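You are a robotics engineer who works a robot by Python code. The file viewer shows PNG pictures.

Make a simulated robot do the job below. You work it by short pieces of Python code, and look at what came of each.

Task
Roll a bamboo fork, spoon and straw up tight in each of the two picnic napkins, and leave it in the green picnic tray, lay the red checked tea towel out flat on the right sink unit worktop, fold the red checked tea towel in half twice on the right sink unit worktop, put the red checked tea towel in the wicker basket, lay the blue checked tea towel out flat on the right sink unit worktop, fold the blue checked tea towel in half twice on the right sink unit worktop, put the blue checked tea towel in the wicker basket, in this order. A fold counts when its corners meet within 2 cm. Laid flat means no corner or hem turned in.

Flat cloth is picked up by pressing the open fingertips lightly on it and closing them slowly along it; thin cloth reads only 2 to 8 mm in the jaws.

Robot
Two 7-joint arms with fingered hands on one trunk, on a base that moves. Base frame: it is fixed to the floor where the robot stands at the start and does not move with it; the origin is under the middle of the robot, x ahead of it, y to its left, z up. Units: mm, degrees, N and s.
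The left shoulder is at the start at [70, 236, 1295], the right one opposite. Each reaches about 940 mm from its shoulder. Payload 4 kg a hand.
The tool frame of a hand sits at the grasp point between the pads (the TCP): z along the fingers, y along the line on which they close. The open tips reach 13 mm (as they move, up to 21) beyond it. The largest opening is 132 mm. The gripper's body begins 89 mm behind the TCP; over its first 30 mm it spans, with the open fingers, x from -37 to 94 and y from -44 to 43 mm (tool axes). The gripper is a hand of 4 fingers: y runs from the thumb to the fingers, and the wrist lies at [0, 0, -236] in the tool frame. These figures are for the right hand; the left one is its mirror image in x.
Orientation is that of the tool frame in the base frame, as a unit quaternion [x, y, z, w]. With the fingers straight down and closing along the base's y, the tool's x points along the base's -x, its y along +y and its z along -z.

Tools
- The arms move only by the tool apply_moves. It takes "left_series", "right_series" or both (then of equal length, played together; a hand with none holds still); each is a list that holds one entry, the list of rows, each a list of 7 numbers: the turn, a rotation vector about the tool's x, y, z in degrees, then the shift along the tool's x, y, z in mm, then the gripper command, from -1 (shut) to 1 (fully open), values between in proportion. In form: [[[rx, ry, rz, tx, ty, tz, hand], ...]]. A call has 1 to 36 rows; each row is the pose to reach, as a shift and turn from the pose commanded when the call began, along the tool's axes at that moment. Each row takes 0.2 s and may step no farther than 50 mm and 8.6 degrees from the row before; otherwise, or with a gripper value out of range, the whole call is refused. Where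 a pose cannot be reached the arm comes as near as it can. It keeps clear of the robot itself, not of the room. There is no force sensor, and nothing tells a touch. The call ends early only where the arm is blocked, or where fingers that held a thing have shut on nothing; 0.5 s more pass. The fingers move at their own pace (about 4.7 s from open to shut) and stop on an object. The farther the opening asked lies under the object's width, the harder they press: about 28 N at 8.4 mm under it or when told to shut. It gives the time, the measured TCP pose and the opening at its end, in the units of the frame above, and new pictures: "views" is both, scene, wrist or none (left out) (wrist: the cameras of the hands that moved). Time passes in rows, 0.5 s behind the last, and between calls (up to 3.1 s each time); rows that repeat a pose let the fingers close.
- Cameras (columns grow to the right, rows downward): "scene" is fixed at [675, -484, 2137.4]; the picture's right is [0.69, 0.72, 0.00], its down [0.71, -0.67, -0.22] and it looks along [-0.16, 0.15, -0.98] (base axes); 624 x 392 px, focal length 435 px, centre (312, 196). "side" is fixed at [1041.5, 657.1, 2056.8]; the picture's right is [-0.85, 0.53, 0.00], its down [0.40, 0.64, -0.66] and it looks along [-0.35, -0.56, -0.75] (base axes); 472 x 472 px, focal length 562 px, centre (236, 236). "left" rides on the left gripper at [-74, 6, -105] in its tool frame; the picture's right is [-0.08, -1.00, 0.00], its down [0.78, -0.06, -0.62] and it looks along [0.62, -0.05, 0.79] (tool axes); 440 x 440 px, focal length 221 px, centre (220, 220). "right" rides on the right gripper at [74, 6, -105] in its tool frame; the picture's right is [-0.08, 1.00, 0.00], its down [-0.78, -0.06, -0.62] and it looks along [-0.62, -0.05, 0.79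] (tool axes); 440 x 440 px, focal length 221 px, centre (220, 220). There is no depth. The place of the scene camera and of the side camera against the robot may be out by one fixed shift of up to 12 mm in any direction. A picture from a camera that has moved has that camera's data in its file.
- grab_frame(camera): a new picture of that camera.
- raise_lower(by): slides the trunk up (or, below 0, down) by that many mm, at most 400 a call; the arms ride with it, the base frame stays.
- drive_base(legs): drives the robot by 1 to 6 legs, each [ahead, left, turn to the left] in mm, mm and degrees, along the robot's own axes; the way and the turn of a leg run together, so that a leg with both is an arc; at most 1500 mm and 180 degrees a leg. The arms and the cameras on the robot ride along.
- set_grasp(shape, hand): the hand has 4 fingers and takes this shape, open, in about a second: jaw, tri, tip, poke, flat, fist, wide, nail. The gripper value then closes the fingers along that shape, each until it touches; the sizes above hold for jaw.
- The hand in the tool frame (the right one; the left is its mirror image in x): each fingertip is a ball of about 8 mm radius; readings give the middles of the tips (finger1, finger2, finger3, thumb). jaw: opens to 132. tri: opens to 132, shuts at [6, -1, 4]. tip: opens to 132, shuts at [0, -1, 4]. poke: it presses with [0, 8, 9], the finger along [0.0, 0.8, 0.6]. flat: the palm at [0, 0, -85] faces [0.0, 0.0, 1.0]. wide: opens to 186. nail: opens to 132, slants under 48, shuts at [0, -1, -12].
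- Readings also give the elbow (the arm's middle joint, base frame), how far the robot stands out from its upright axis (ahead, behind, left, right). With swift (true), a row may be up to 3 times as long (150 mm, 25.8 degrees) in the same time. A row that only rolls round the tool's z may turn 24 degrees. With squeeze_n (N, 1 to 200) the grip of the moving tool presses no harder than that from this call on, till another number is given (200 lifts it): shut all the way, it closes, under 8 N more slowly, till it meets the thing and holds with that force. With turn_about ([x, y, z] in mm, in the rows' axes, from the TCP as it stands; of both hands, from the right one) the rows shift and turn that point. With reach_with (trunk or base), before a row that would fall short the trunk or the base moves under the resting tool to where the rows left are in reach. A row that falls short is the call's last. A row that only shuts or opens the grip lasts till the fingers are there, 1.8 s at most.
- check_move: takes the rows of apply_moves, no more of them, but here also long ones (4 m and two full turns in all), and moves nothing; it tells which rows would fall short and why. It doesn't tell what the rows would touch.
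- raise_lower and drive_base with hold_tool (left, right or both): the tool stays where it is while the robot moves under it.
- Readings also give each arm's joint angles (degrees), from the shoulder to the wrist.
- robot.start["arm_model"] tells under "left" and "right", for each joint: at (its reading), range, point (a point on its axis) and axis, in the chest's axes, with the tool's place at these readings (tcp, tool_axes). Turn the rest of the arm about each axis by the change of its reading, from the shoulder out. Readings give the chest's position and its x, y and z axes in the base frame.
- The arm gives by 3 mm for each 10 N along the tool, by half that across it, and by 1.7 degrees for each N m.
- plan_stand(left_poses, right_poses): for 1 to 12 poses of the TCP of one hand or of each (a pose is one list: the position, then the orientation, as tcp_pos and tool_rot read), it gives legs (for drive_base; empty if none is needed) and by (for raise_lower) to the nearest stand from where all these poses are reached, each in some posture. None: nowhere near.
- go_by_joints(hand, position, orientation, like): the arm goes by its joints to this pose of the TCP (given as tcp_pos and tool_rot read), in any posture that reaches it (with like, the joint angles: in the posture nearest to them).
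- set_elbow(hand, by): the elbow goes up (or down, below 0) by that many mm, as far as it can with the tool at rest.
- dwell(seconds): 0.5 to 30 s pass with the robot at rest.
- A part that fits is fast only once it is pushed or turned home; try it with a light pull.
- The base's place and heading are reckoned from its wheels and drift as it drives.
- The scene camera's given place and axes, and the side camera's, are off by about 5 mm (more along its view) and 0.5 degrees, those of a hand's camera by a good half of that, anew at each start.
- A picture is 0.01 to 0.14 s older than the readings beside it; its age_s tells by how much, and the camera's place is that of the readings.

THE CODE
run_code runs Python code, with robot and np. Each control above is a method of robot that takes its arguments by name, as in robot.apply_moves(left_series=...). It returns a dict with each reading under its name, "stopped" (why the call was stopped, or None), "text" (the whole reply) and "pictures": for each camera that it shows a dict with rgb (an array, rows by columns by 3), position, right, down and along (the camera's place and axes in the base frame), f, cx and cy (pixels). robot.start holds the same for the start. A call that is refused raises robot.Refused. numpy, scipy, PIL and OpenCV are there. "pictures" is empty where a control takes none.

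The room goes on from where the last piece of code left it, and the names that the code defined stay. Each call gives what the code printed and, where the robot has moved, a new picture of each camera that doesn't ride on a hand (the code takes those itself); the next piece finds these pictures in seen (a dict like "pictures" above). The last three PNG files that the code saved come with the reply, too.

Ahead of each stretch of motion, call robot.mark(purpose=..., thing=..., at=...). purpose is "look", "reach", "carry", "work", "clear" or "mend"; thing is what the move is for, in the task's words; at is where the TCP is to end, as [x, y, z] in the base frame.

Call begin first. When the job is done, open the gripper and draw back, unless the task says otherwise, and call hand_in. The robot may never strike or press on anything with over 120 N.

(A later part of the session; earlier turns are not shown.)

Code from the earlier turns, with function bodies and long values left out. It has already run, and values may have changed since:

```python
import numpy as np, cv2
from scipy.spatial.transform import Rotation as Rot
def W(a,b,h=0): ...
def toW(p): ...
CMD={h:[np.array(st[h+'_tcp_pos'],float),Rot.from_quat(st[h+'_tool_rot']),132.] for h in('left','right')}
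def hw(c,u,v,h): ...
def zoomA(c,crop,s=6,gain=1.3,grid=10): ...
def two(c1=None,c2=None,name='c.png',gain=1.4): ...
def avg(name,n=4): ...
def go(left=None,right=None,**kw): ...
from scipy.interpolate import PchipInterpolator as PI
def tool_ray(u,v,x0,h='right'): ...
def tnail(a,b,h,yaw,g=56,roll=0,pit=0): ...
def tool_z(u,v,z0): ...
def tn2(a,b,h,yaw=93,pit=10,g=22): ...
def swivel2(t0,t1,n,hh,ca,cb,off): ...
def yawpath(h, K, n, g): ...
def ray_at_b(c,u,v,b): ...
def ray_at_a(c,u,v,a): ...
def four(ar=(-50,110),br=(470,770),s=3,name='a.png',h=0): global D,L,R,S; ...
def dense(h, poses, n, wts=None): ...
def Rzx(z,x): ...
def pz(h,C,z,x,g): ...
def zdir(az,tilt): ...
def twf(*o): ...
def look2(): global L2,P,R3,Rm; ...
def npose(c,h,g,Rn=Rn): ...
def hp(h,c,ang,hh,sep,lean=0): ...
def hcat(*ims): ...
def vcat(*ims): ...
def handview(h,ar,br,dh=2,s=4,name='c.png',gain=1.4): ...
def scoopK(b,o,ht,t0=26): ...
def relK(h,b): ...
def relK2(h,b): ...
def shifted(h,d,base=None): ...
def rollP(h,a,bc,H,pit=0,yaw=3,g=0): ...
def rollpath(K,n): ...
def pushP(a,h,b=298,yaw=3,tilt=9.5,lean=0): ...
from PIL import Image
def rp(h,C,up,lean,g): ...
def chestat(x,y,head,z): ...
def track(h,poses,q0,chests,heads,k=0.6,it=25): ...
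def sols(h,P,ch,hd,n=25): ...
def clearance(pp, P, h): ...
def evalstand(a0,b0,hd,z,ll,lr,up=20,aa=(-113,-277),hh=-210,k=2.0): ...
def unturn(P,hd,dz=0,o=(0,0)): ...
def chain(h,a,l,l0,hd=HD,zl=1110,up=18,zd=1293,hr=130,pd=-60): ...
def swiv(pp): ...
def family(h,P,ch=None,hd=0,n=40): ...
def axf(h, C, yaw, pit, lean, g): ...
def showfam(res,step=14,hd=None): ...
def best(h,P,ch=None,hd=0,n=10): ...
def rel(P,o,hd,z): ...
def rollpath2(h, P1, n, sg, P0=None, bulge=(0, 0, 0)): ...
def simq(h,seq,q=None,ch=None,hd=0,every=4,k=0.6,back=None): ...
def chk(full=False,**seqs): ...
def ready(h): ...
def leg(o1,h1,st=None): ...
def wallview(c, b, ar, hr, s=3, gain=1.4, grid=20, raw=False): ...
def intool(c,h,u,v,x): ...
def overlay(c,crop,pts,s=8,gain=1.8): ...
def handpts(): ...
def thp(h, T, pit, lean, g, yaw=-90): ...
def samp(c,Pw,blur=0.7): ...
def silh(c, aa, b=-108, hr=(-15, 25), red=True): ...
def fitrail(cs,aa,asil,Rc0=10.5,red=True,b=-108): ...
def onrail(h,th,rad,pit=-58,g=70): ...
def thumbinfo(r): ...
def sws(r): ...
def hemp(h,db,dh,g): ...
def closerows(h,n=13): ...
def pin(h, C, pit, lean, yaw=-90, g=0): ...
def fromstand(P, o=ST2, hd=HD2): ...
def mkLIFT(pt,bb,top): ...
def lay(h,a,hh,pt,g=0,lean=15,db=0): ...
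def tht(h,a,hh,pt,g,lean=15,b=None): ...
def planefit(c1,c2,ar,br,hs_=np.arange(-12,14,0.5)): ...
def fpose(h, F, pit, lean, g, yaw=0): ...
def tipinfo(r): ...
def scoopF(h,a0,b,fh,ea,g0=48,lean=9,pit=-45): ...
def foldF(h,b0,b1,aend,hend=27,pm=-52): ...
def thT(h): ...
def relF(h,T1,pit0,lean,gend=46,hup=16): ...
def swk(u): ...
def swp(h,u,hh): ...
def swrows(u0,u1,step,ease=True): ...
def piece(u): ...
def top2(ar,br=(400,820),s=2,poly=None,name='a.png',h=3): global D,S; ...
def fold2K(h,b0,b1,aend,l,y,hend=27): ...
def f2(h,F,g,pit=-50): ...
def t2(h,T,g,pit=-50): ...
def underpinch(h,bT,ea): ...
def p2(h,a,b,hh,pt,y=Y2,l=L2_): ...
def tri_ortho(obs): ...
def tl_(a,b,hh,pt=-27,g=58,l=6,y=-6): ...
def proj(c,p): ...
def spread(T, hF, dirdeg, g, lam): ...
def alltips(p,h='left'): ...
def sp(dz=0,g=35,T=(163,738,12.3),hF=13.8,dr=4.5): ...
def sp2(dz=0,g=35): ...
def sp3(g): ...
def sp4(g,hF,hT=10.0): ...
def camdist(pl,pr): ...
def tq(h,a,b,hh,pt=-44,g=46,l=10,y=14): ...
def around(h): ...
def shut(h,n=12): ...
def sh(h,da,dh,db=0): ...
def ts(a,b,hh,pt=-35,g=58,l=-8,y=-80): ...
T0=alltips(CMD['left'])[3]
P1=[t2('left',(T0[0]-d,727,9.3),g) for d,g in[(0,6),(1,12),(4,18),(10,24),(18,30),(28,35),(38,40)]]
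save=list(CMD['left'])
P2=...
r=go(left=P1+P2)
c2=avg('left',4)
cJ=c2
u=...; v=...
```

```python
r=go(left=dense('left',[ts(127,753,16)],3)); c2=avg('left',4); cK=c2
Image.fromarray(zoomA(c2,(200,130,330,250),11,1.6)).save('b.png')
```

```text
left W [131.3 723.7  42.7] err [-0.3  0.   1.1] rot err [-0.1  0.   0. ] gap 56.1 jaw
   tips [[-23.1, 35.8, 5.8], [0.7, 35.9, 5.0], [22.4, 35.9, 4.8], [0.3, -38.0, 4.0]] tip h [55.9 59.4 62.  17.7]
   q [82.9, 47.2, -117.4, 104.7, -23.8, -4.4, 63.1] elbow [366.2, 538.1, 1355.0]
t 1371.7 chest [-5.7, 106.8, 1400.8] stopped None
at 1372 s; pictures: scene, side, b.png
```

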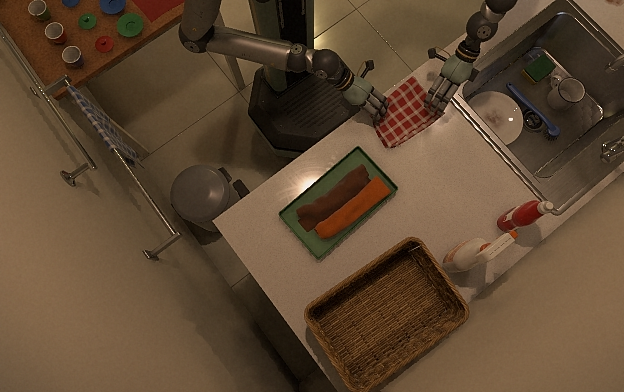

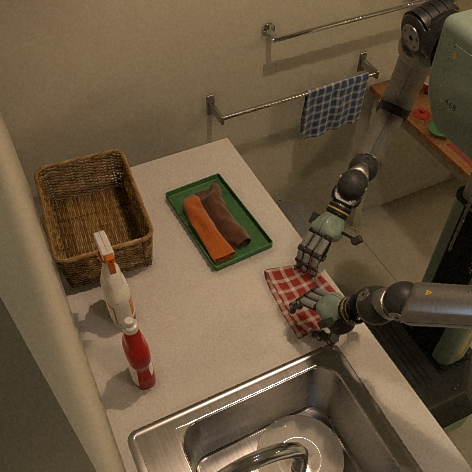

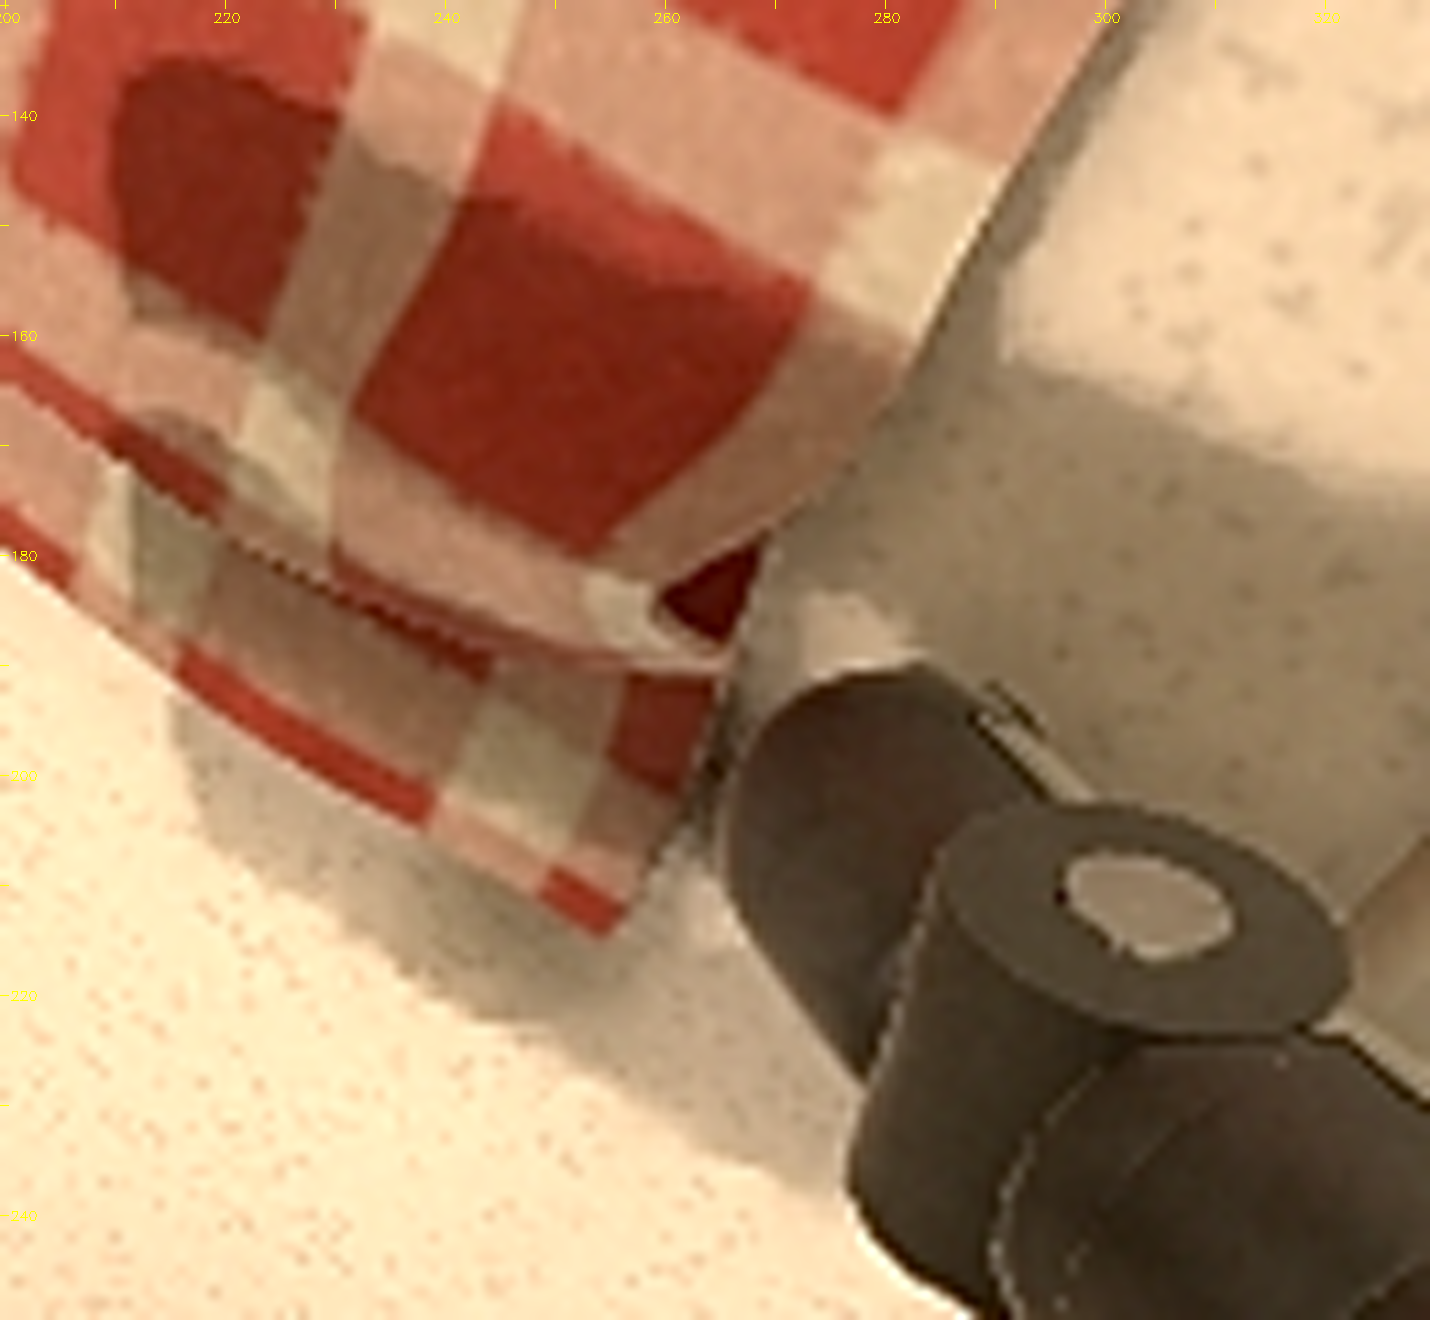

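```python
for nm,p,q in [('C',(250,195),(254.5,214.7)),('tip',(260,167.5),(265.3,190.5)),('crest',(253.7,159.5),(258.7,184)),('sqcrest',(247.5,155.5),(253.5,180.3)),('sq',(267,130),(273.3,155)),('w1',(225.7,145),(231,167.5)),('Cx',(250,178),(254.7,199))]:
    print(nm,twf((cJ,*p),(cK,*q)),[hw(cK,*q,h)[:2].tolist() for h in(3,8,13,18)])
print('thumb',hw(cK,279,204,17.7))
```

```text
C (array([163.3, 735.8,  -1.5]), [0.1, 0.1]) [[158.8, 736.5], [153.6, 737.3], [148.4, 738.2], [143.2, 739.1]]
tip (array([134.2, 734.9,   1.9]), [0.1, 0.1]) [[133.4, 735.1], [129.3, 736.0], [125.2, 736.9], [121.1, 737.9]]
crest (array([127.4, 730.4,   8.3]), [0.3, 0.3]) [[131.8, 729.0], [127.8, 730.2], [123.8, 731.4], [119.7, 732.5]]
sqcrest (array([124.9, 726.9,  11.3]), [0.0, 0.0]) [[131.6, 724.6], [127.6, 725.9], [123.6, 727.3], [119.5, 728.7]]
sq (array([112.1, 727.6,  -4.1]), [0.1, 0.1]) [[107.7, 729.3], [104.7, 730.5], [101.7, 731.7], [98.7, 732.8]]
w1 (array([132.3, 706. ,   3.7]), [0.1, 0.1]) [[133.0, 705.7], [128.9, 707.8], [124.8, 710.0], [120.7, 712.2]]
Cx (array([149. , 730.3,  -1.2]), [0.1, 0.1]) [[145.2, 731.1], [140.6, 732.2], [136.0, 733.3], [131.4, 734.4]]
thumb [124.2 748.9  17.7]
at 1372 s; pictures: none, as the robot has not moved
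```

```python
T0=alltips(CMD['right'],'right')[3]; print(T0)
TL=(128,712); TR=(48,574)
PR=[t2('right',(T0[0]-d,575.5,12.3),g) for d,g in[(0,6),(1,12),(4,18),(10,24),(18,30),(28,35),(38,40)]]
save=list(CMD['right']); CMD['right']=list(PR[-1]); PR+=dense('right',[tq('right',6,575,32,pt=-48),tq('right',32,574,42),tq('right',*TR,28)],8); CMD['right']=save
PL=dense('left',[ts(126,752,42,y=-66,l=-3),thp('left',(128,730,44),-40,6,50,-36),tq('left',*TL,28)],15)
print([camdist(a,b) for a,b in zip(PL,PR)])
robot.mark(purpose='mend',thing='red checked tea towel',at=list(PL[-1][0]))
r=go(PL,PR); top2((-10,200),(510,790),s=3,h=6)
```

```text
[48.5, 575.5, 14.0]
[167, 165, 164, 164, 164, 165, 168, 164, 159, 153, 139, 124, 114, 106, 100]
left W [147.  707.7  54.6] err [-1.5  0.1  0.8] rot err [ 0.1  0.2 -0.2] gap 46.4 jaw
   tips [[-22.6, 31.0, 5.8], [0.2, 32.3, 4.8], [22.5, 31.3, 4.7], [0.4, -32.0, 2.9]] tip h [74.8 73.6 70.2 30.3]
   q [70.3, 46.3, -109.9, 115.1, -12.1, -44.6, 106.4] elbow [354.9, 533.0, 1303.1]
right W [ 68.9 579.2  53.9] err [0.4 0.8 0.1] rot err [-0.1 -0.1  0. ] gap 43.3 jaw
   tips [[22.8, 29.8, 6.7], [-0.2, 29.9, 4.6], [-23.2, 30.5, 5.9], [-0.5, -32.3, 3.6]] tip h [72.7 71.4 68.1 28.8]
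   q [-10.0, 18.0, -27.3, 123.7, -13.4, -60.2, 30.8] elbow [-8.0, -224.9, 1066.9]
t 1375.3 chest [-5.8, 106.7, 1401.2] stopped None
at 1375 s; pictures: scene, side, a.png
```

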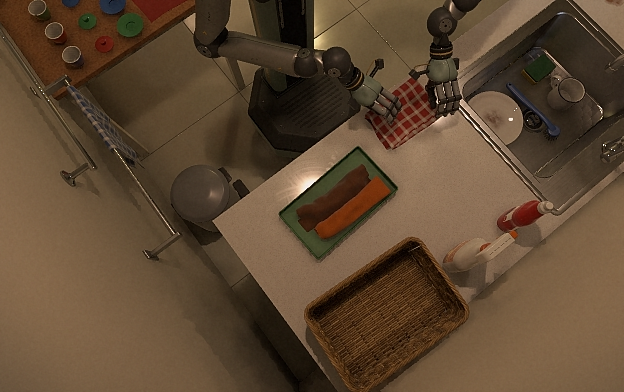

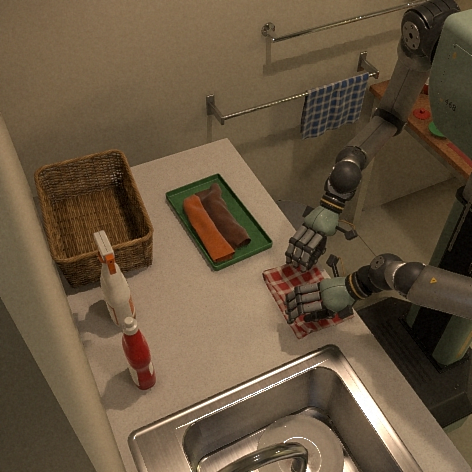

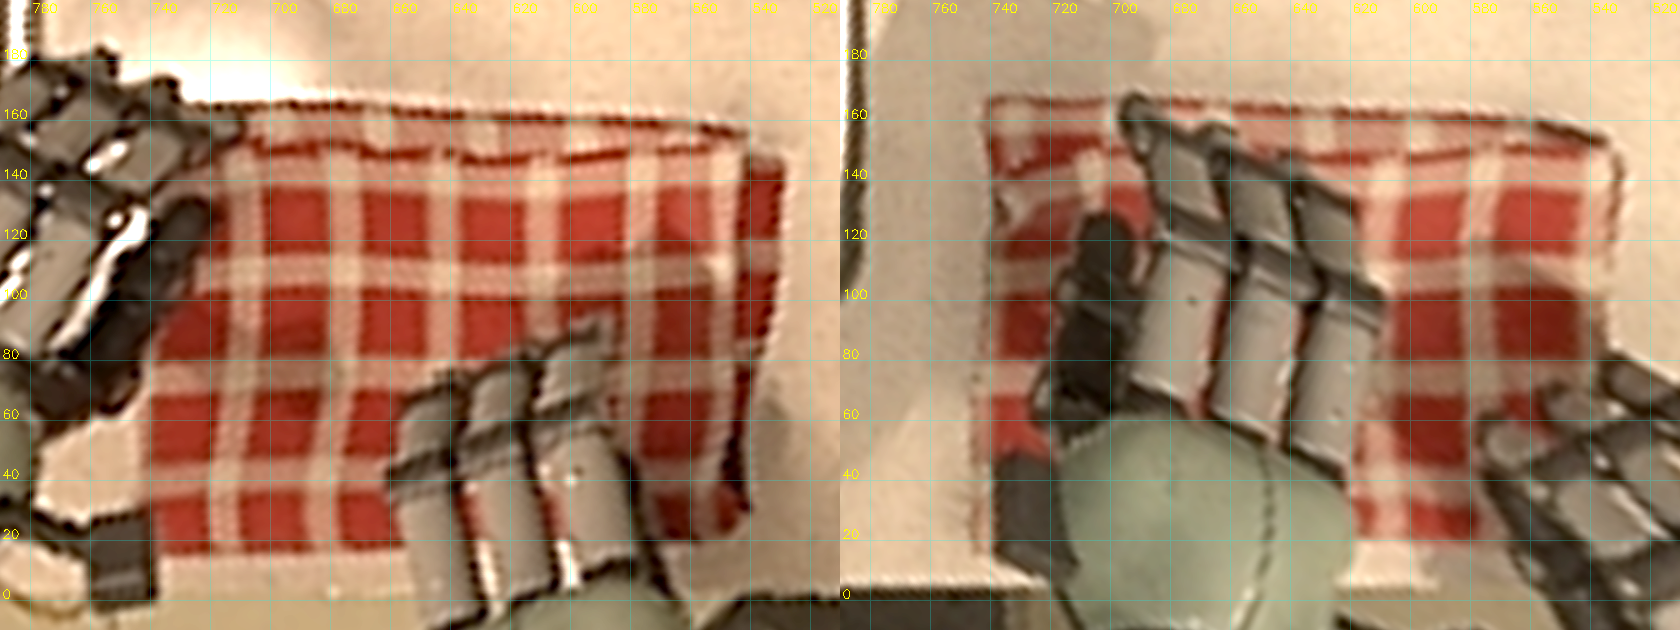

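```python
TP4={'left':11.0,'right':13.0}
def rot2(v,th): return Rot.from_euler('z',th,degrees=True).apply([v[0],v[1],0])[:2]
def swv(off,Cs,th1,step=7.0,tp=TP4):
    us=np.linspace(0,1,200); Cs=np.array(Cs,float); k=np.linspace(0,1,len(Cs)); C=PI(k,Cs)(us)
    XY={h:np.array([C[i]+rot2(off[h],th1*u) for i,u in enumerate(us)]) for h in off}
    d=np.r_[0,np.cumsum(np.max([np.linalg.norm(np.diff(XY[h],axis=0),axis=1) for h in off],0))]; n=int(np.ceil(d[-1]/step))
    tt=np.linspace(0,1,n+1)[1:]; tt=0.65*tt+0.35*(3*tt**2-2*tt**3)
    return {h:[tq(h,float(np.interp(x*d[-1],d,XY[h][:,0])),float(np.interp(x*d[-1],d,XY[h][:,1])),tp[h]) for x in tt] for h in off}
def down(h,a,b,tp=TP4): return [tq(h,a,b,tp[h]+x) for x in(8,2.5,0)]
off={'left':(38,72),'right':(-42,-66)}
Sw=swv(off,[(90,640),(112,634),(115,635)],91)
PL=down('left',128,712)+Sw['left']; PR=down('right',48,574)+Sw['right']
print(len(PL),min(camdist(a,b) for a,b in zip(PL,PR)))
r=go(PL,PR); top2((-10,250),(500,790),s=3,h=6)
```

```text
25 82
left W [ 61.6 667.2  38.3] err [-1.3 -0.1  1.5] rot err [ 0.2  0.1 -0.2] gap 46.9 jaw
   tips [[-22.6, 31.0, 5.8], [0.2, 32.3, 4.8], [22.5, 31.3, 4.7], [-0.8, -32.6, 3.3]] tip h [58.5 57.2 53.8 13.5]
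   q [64.3, 42.0, -116.3, 122.8, 3.9, -58.5, 96.6] elbow [354.0, 514.0, 1270.1]
right W [203.4 598.7  40.7] err [1.2 0.1 1.9] rot err [ 0.1 -0.1  0.1] gap 44.9 jaw
   tips [[22.8, 29.8, 6.7], [-0.2, 29.9, 4.6], [-23.2, 30.5, 5.9], [-0.5, -32.3, 3.6]] tip h [59.5 58.1 54.8 15.7]
   q [9.3, 8.6, -23.6, 99.8, -23.5, -56.7, 33.9] elbow [113.0, -183.7, 1066.0]
t 1380.7 chest [-5.4, 106.7, 1402.0] stopped None
at 1381 s; pictures: scene, side, a.png
```

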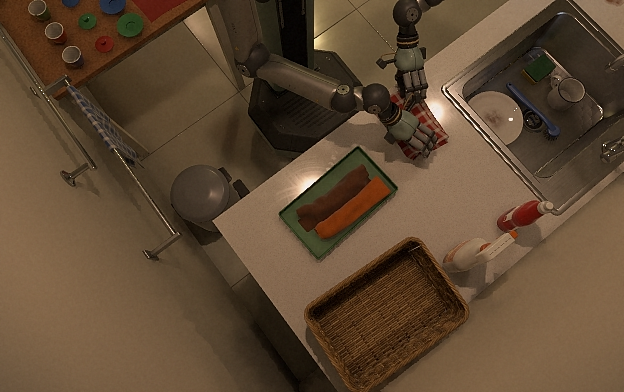

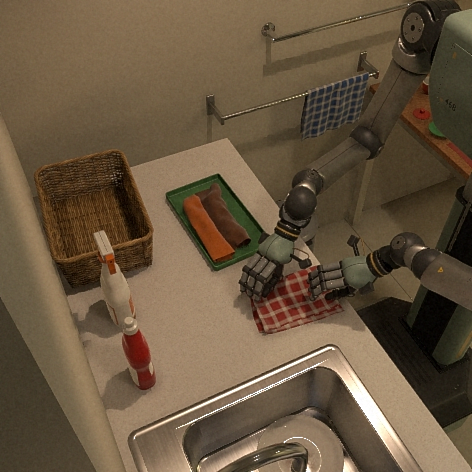

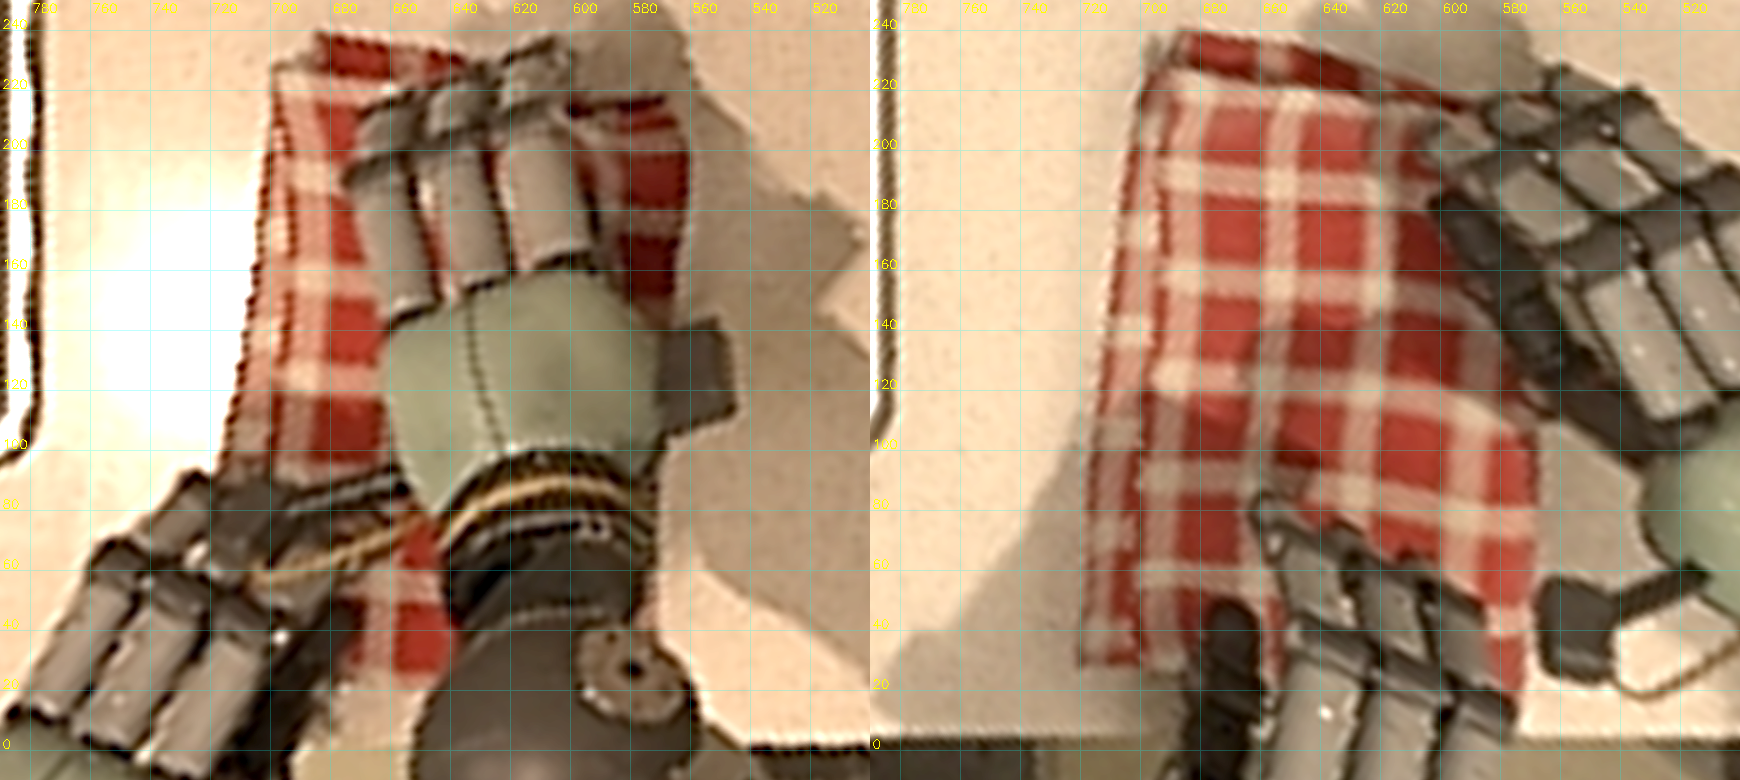

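```python
TP4={'left':10.2,'right':12.3}
C1=np.array([122,640]); off={'left':(76,30),'right':(-66,-52)}
tl=C1+off['left']; tr=C1+off['right']
PL=dense('left',[tq('left',45,680,32),tq('left',118,716,42),tq('left',185,680,34),tq('left',*tl,22)],11)+down('left',*tl)
PR=dense('right',[tq('right',178,586,34),tq('right',122,556,44),tq('right',66,580,36),tq('right',*tr,24)],11)+down('right',*tr)
print([camdist(a,b) for a,b in zip(PL,PR)])
r=go(PL,PR,quiet=True); top2((-10,250),(500,790),s=3,h=6); tipinfo(r)
```

```text
[137, 131, 114, 93, 82, 82, 83, 92, 110, 128, 142, 142, 142, 142]
left [[235.9, 637.7, 57.6], [244.2, 658.9, 56.4], [251.3, 679.8, 53.1], [197.5, 669.8, 12.7]] gap 46.9 
    tool [[-22.6, 31.0, 5.8], [0.2, 32.3, 4.8], [22.5, 31.3, 4.7], [-0.8, -32.6, 3.3]] err [0.  0.4 0.7]
right [[93.6, 621.8, 58.6], [100.5, 599.8, 57.3], [109.8, 579.0, 53.9], [57.0, 588.2, 16.5]] gap 44.7 
    tool [[22.8, 29.8, 6.7], [-0.2, 29.9, 4.6], [-23.2, 30.5, 5.9], [-0.8, -30.8, 2.6]] err [0.1 1.  1. ]
at 1385 s; pictures: scene, side, a.png
```

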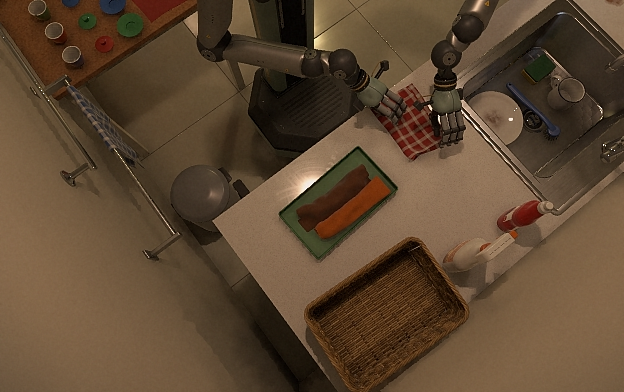

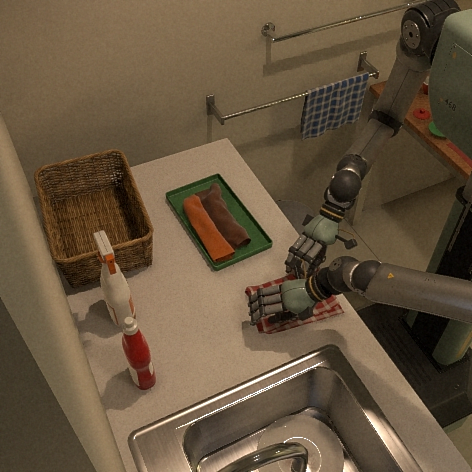

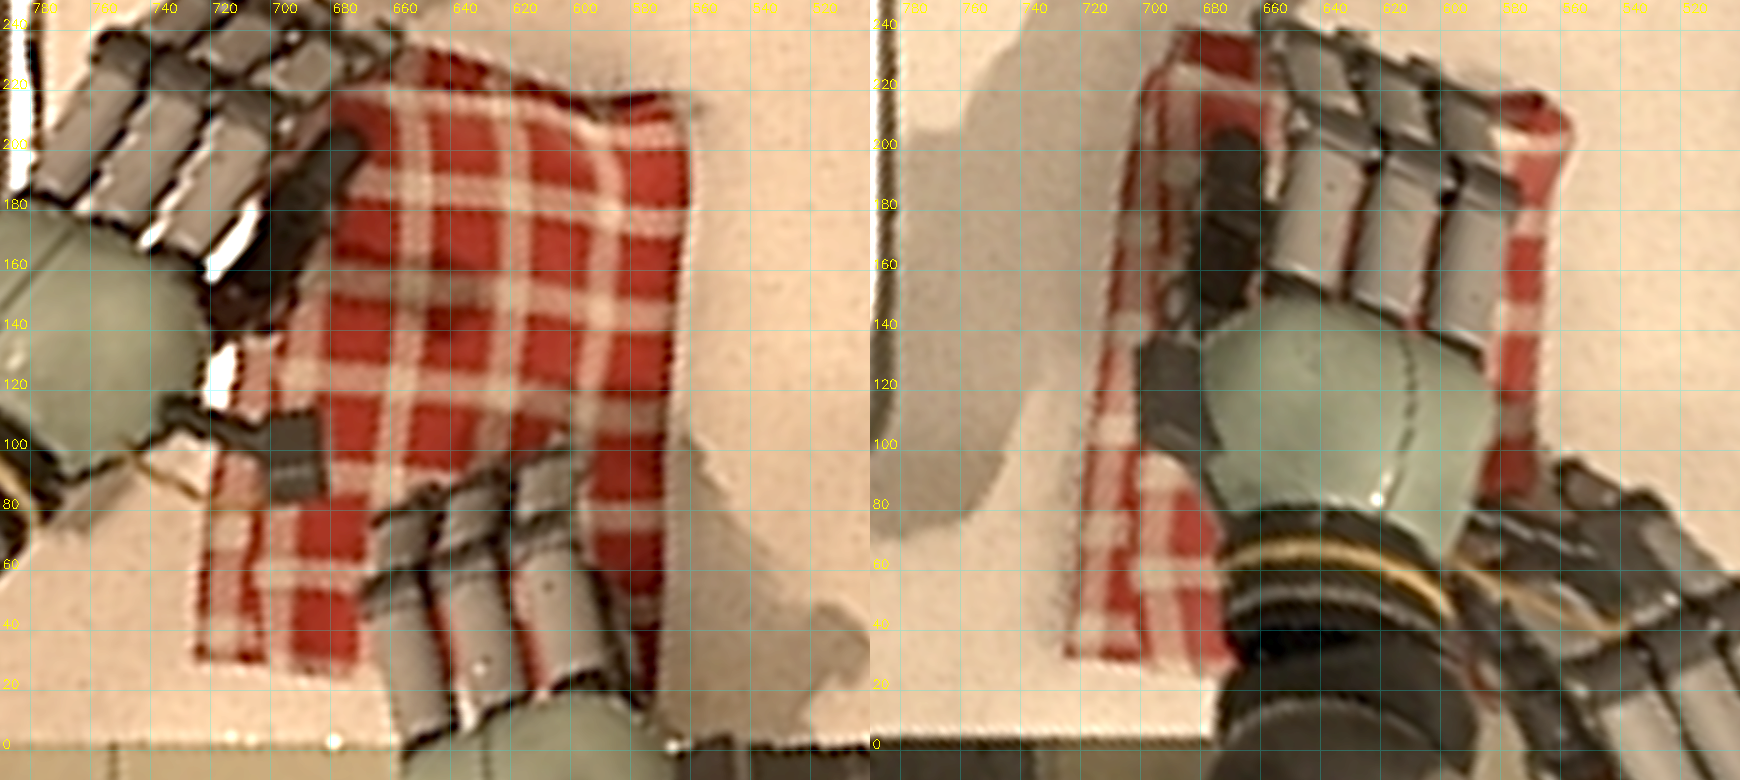

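```python
Sw=swv(off,[(122,640),(116,637),(88,636),(50,638)],97,step=6.5)
print(len(Sw['left']),min(camdist(a,b) for a,b in zip(Sw['left'],Sw['right'])),alltips(Sw['left'][-1])[3],alltips(Sw['right'][-1],'right')[3])
r=go(Sw['left'],Sw['right']); top2((-60,200),(500,790),s=3,h=6); c1,c2=two()
```

```text
32 86 [11.0, 709.8, 11.0] [109.7, 578.8, 13.0]
left W [ 30.7 705.8  38.2] err [-0.8  0.5  1.4] rot err [ 0.2  0.2 -0.4] gap 46.0 jaw
   tips [[-22.6, 31.0, 5.8], [0.2, 32.3, 4.8], [22.5, 31.3, 4.7], [-0.7, -31.3, 4.0]] tip h [58.4 57.1 53.6 13.8]
   q [62.1, 49.2, -121.4, 128.2, 18.4, -56.7, 82.4] elbow [324.8, 552.1, 1271.0]
right W [130.4 583.7  40.8] err [0.2 0.5 2. ] rot err [ 0.  -0.2  0.1] gap 45.1 jaw
   tips [[22.8, 29.8, 6.7], [-0.2, 29.9, 4.6], [-23.2, 30.5, 5.9], [0.2, -32.9, 3.4]] tip h [59.6 58.3 54.9 15.6]
   q [-1.1, 14.1, -25.0, 112.9, -20.7, -58.2, 34.6] elbow [47.0, -209.9, 1060.2]
t 1391.6 chest [-6.0, 106.7, 1400.4] stopped None
at 1392 s; pictures: scene, side, a.png, c.png
```

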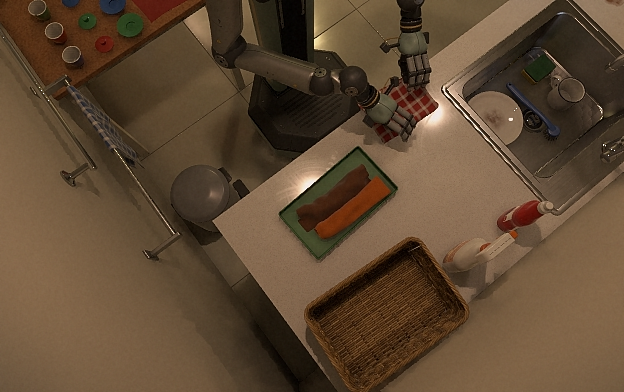

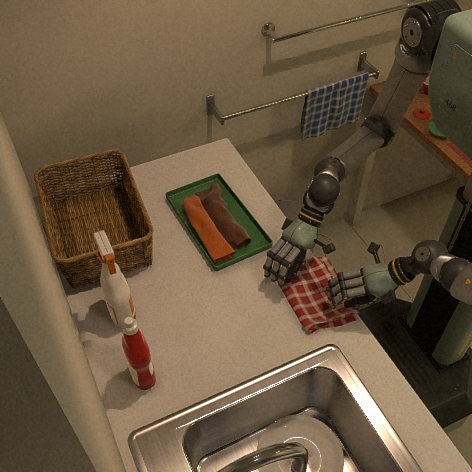

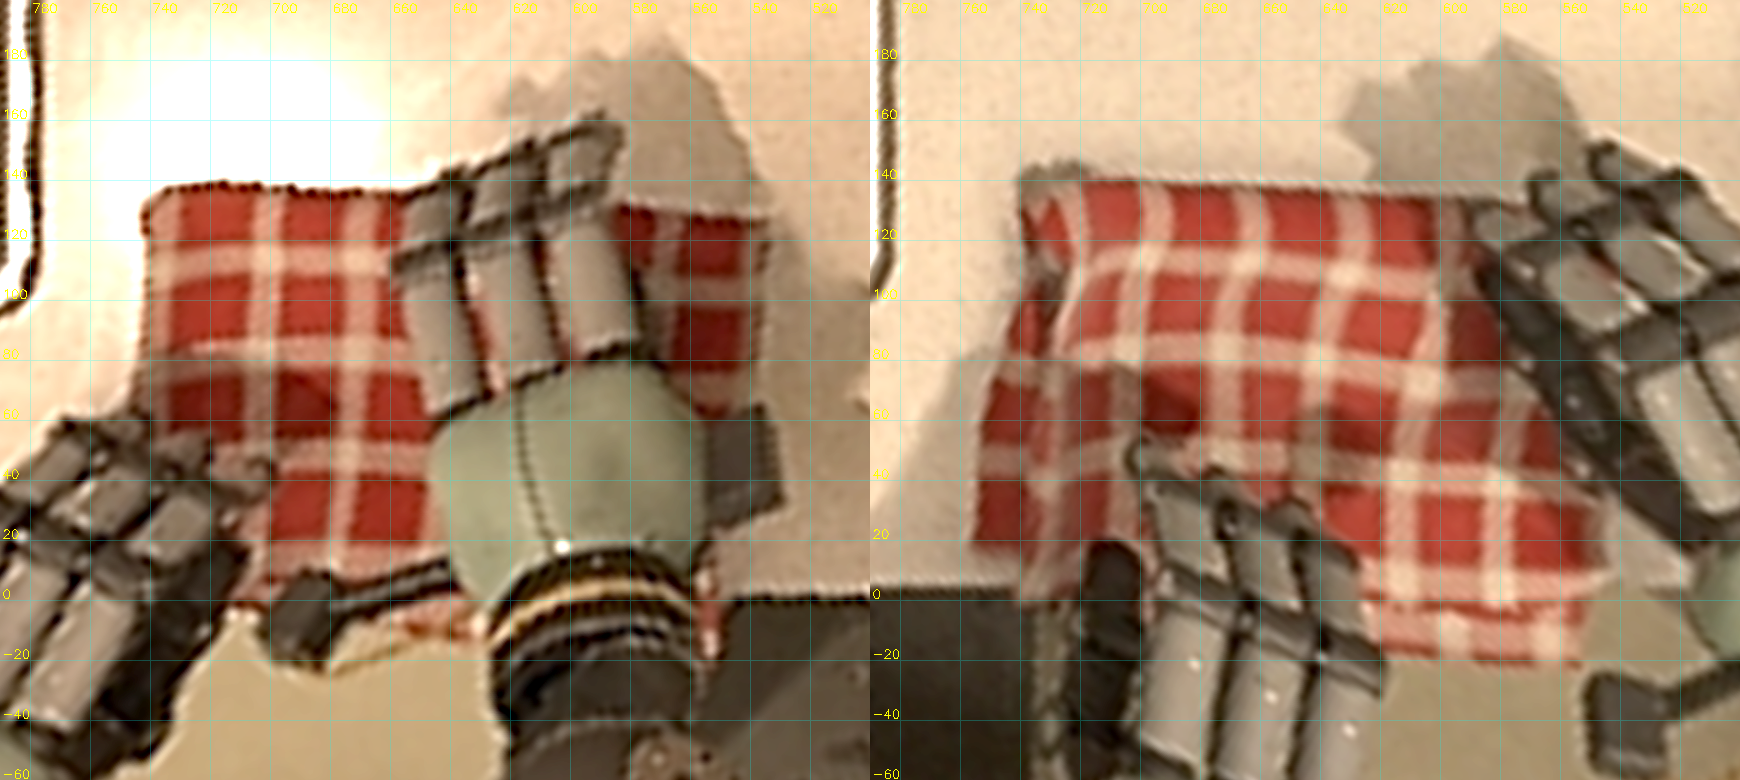

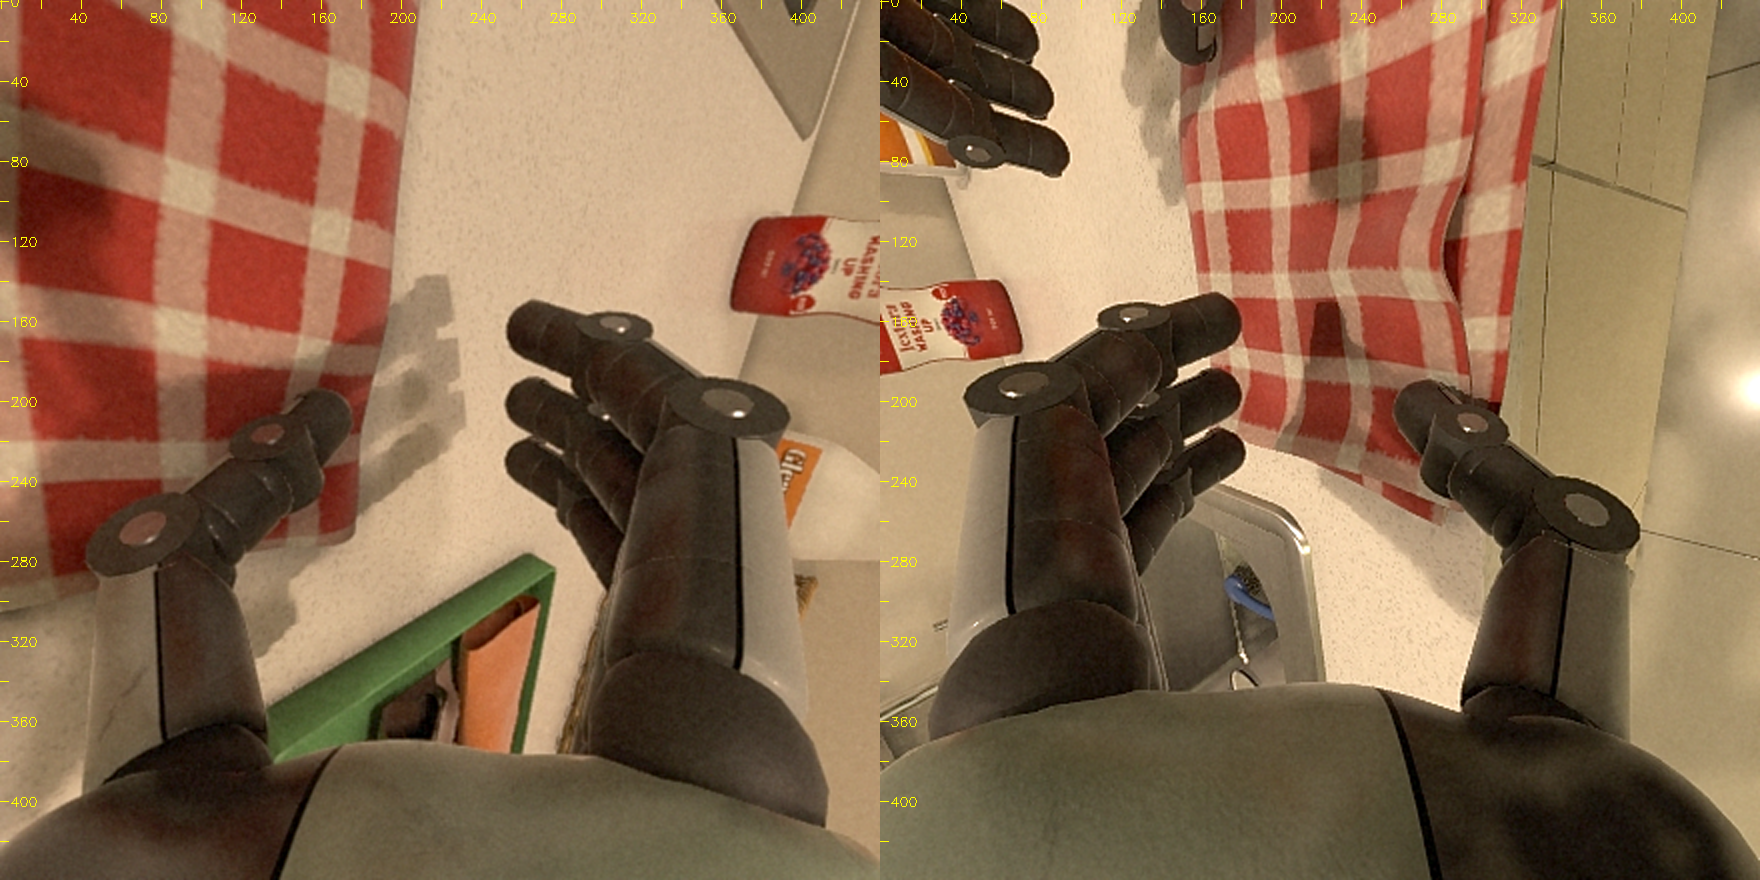

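```python
def tr_(a,b,hh,pt=-44,g=46,y=24,l=12): return tq('right',a,b,hh,pt,g,l,y)
PR=dense('right',[tq('right',106,578,30),tr_(66,574,36,y=20),tr_(36,572,24)],7)+[tr_(36,572,hh) for hh in(17,13.5,12)]+[tr_(a,572,12) for a in(34,30,25.5,21,16.5,12,9)]
print([camdist(CMD['left'],b) for b in PR])
r=go(right=PR); top2((-60,200),(500,790),s=3,h=6); c1,c2=two()
```

```text
[112, 109, 101, 92, 87, 83, 80, 79, 79, 79, 79, 78, 77, 77, 77, 77, 77]
right W [ 29.2 580.4  39.6] err [0.7 0.7 1.9] rot err [-0.  -0.4 -0. ] gap 43.3 jaw
   tips [[22.8, 29.8, 6.7], [-0.2, 29.9, 4.6], [-23.2, 30.5, 5.9], [0.5, -30.7, 4.0]] tip h [58.9 57.1 53.3 15.5]
   q [-15.2, 16.9, -16.5, 124.4, -38.4, -52.2, 37.2] elbow [-35.0, -221.0, 1071.0]
t 1395.5 chest [-6.5, 107.0, 1401.6] stopped None
at 1396 s; pictures: scene, side, a.png, c.png
```

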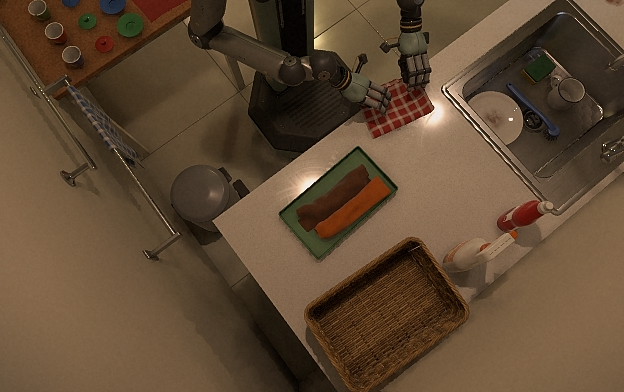

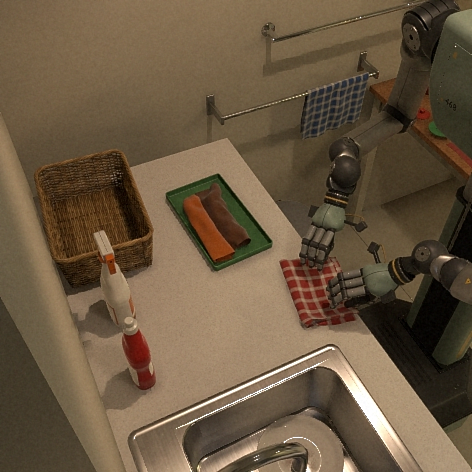

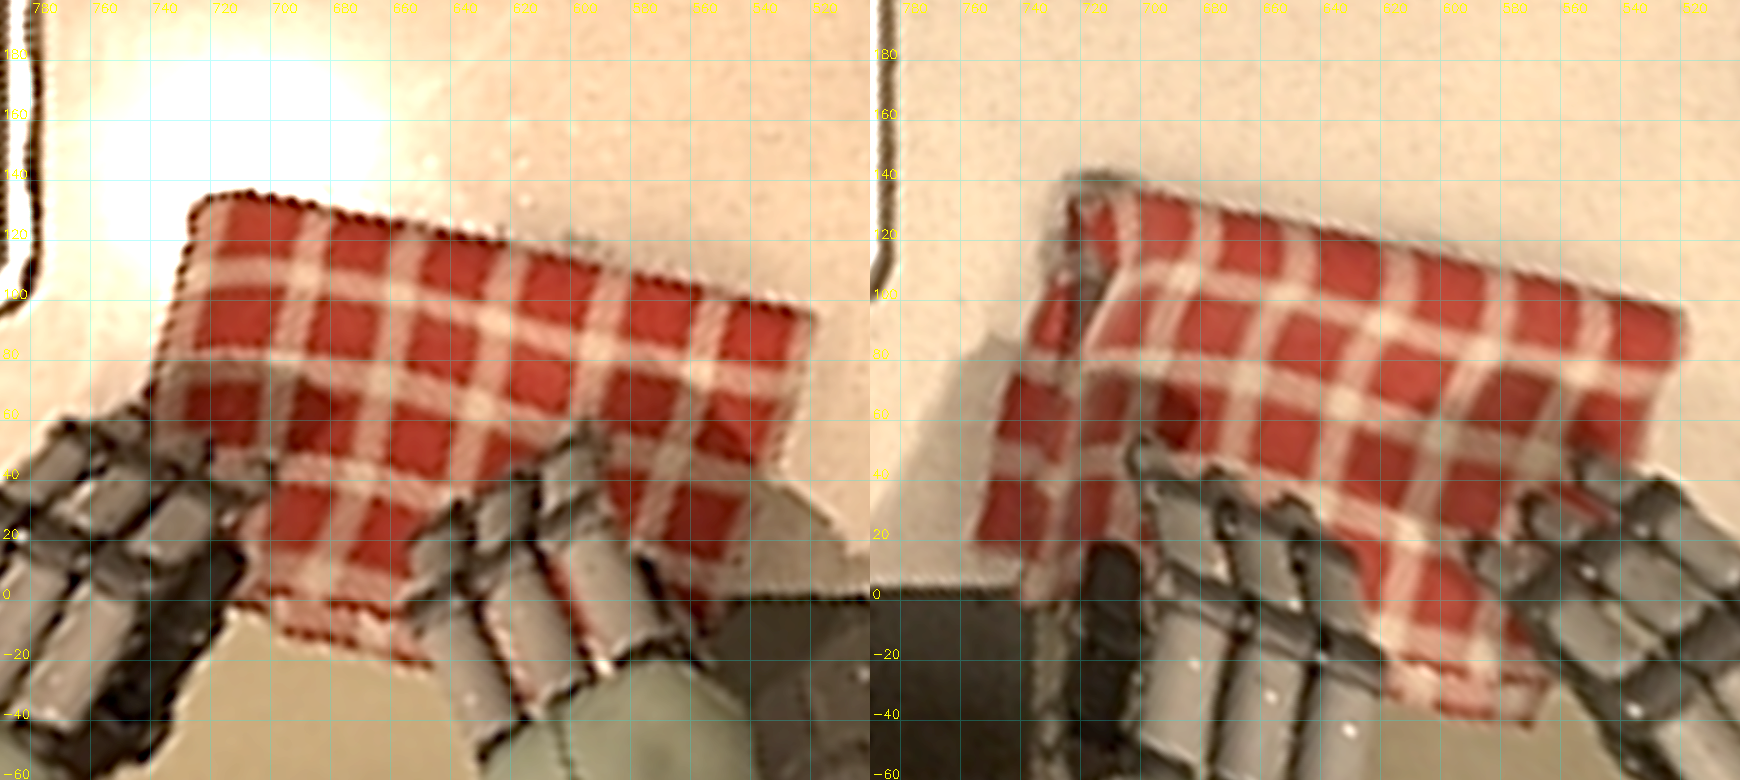

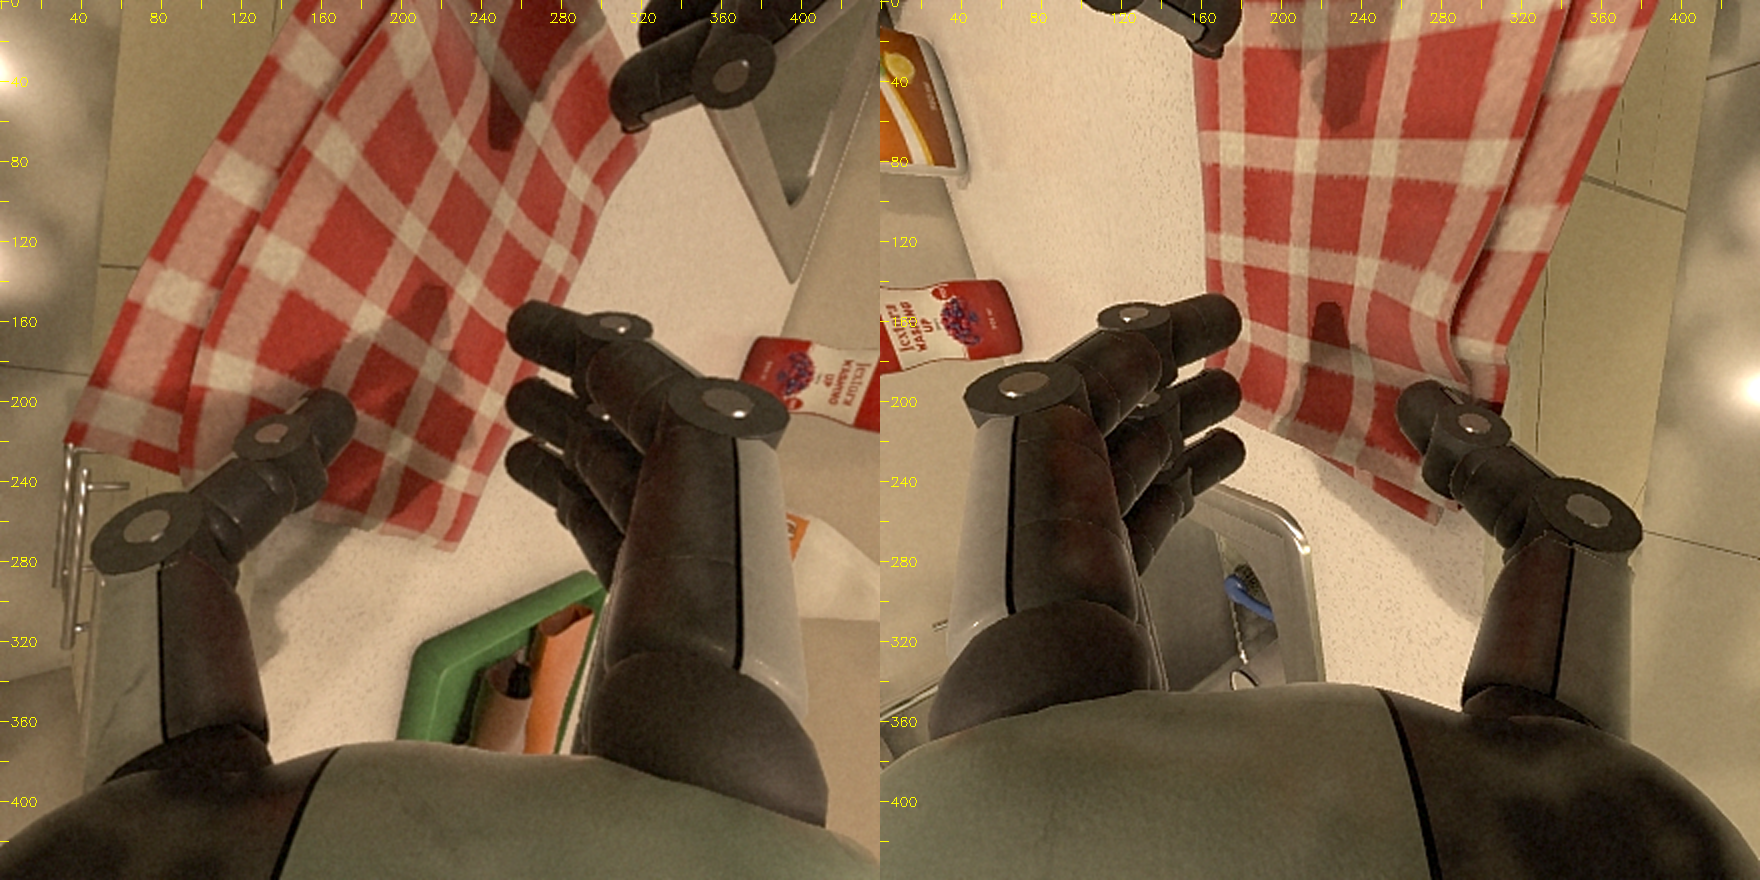

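```python
for nm,(u,v) in dict(C=(32,220),Dtip=(89,238),D1=(97,178),D2=(113,132),D3=(140,85),C1=(68,137),C2=(100,78)).items():
    print(nm,[hw(c1,u,v,h)[:2].tolist() for h in(0,6,12)])
print('thumb',hw(c1,163,208,15.5))
PR=dense('right',[tr_(7,574,26),tr_(-14,590,31,y=27),tr_(-31,603,23,y=30,pt=-42)],7)
print([camdist(CMD['left'],b) for b in PR])
r=go(right=PR); cL=c1; c1=avg('right',3); cM=c1
Image.fromarray(zoomA(c1,(60,90,300,320),6,1.6)).save('b.png')
```

```text
C [[-49.4, 559.5], [-50.0, 561.2], [-50.6, 562.9]]
Dtip [[-24.7, 550.2], [-26.5, 552.3], [-28.2, 554.5]]
D1 [[-24.8, 583.5], [-26.5, 584.1], [-28.3, 584.7]]
D2 [[-20.2, 608.5], [-22.1, 607.9], [-24.1, 607.3]]
D3 [[-10.2, 636.0], [-12.6, 634.2], [-15.1, 632.3]]
C1 [[-39.1, 600.2], [-40.2, 600.0], [-41.3, 599.8]]
C2 [[-29.2, 630.6], [-30.7, 629.0], [-32.3, 627.4]]
thumb [  7.7 573.7  15.5]
[77, 77, 75, 73, 72, 71, 70]
right W [-11.2 614.6  48.4] err [0.4 1.3 0.4] rot err [ 0.  -0.1  0.3] gap 45.1 jaw
   tips [[22.8, 29.8, 6.7], [-0.2, 29.9, 4.6], [-23.2, 30.5, 5.9], [-0.1, -31.6, 2.6]] tip h [67.  65.  60.8 25.4]
   q [-15.2, 16.4, -19.7, 127.8, -46.1, -55.7, 42.2] elbow [-36.0, -215.9, 1070.0]
t 1397.5 chest [-6.3, 107.0, 1401.6] stopped None
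at 1397 s; pictures: scene, side, b.png
```

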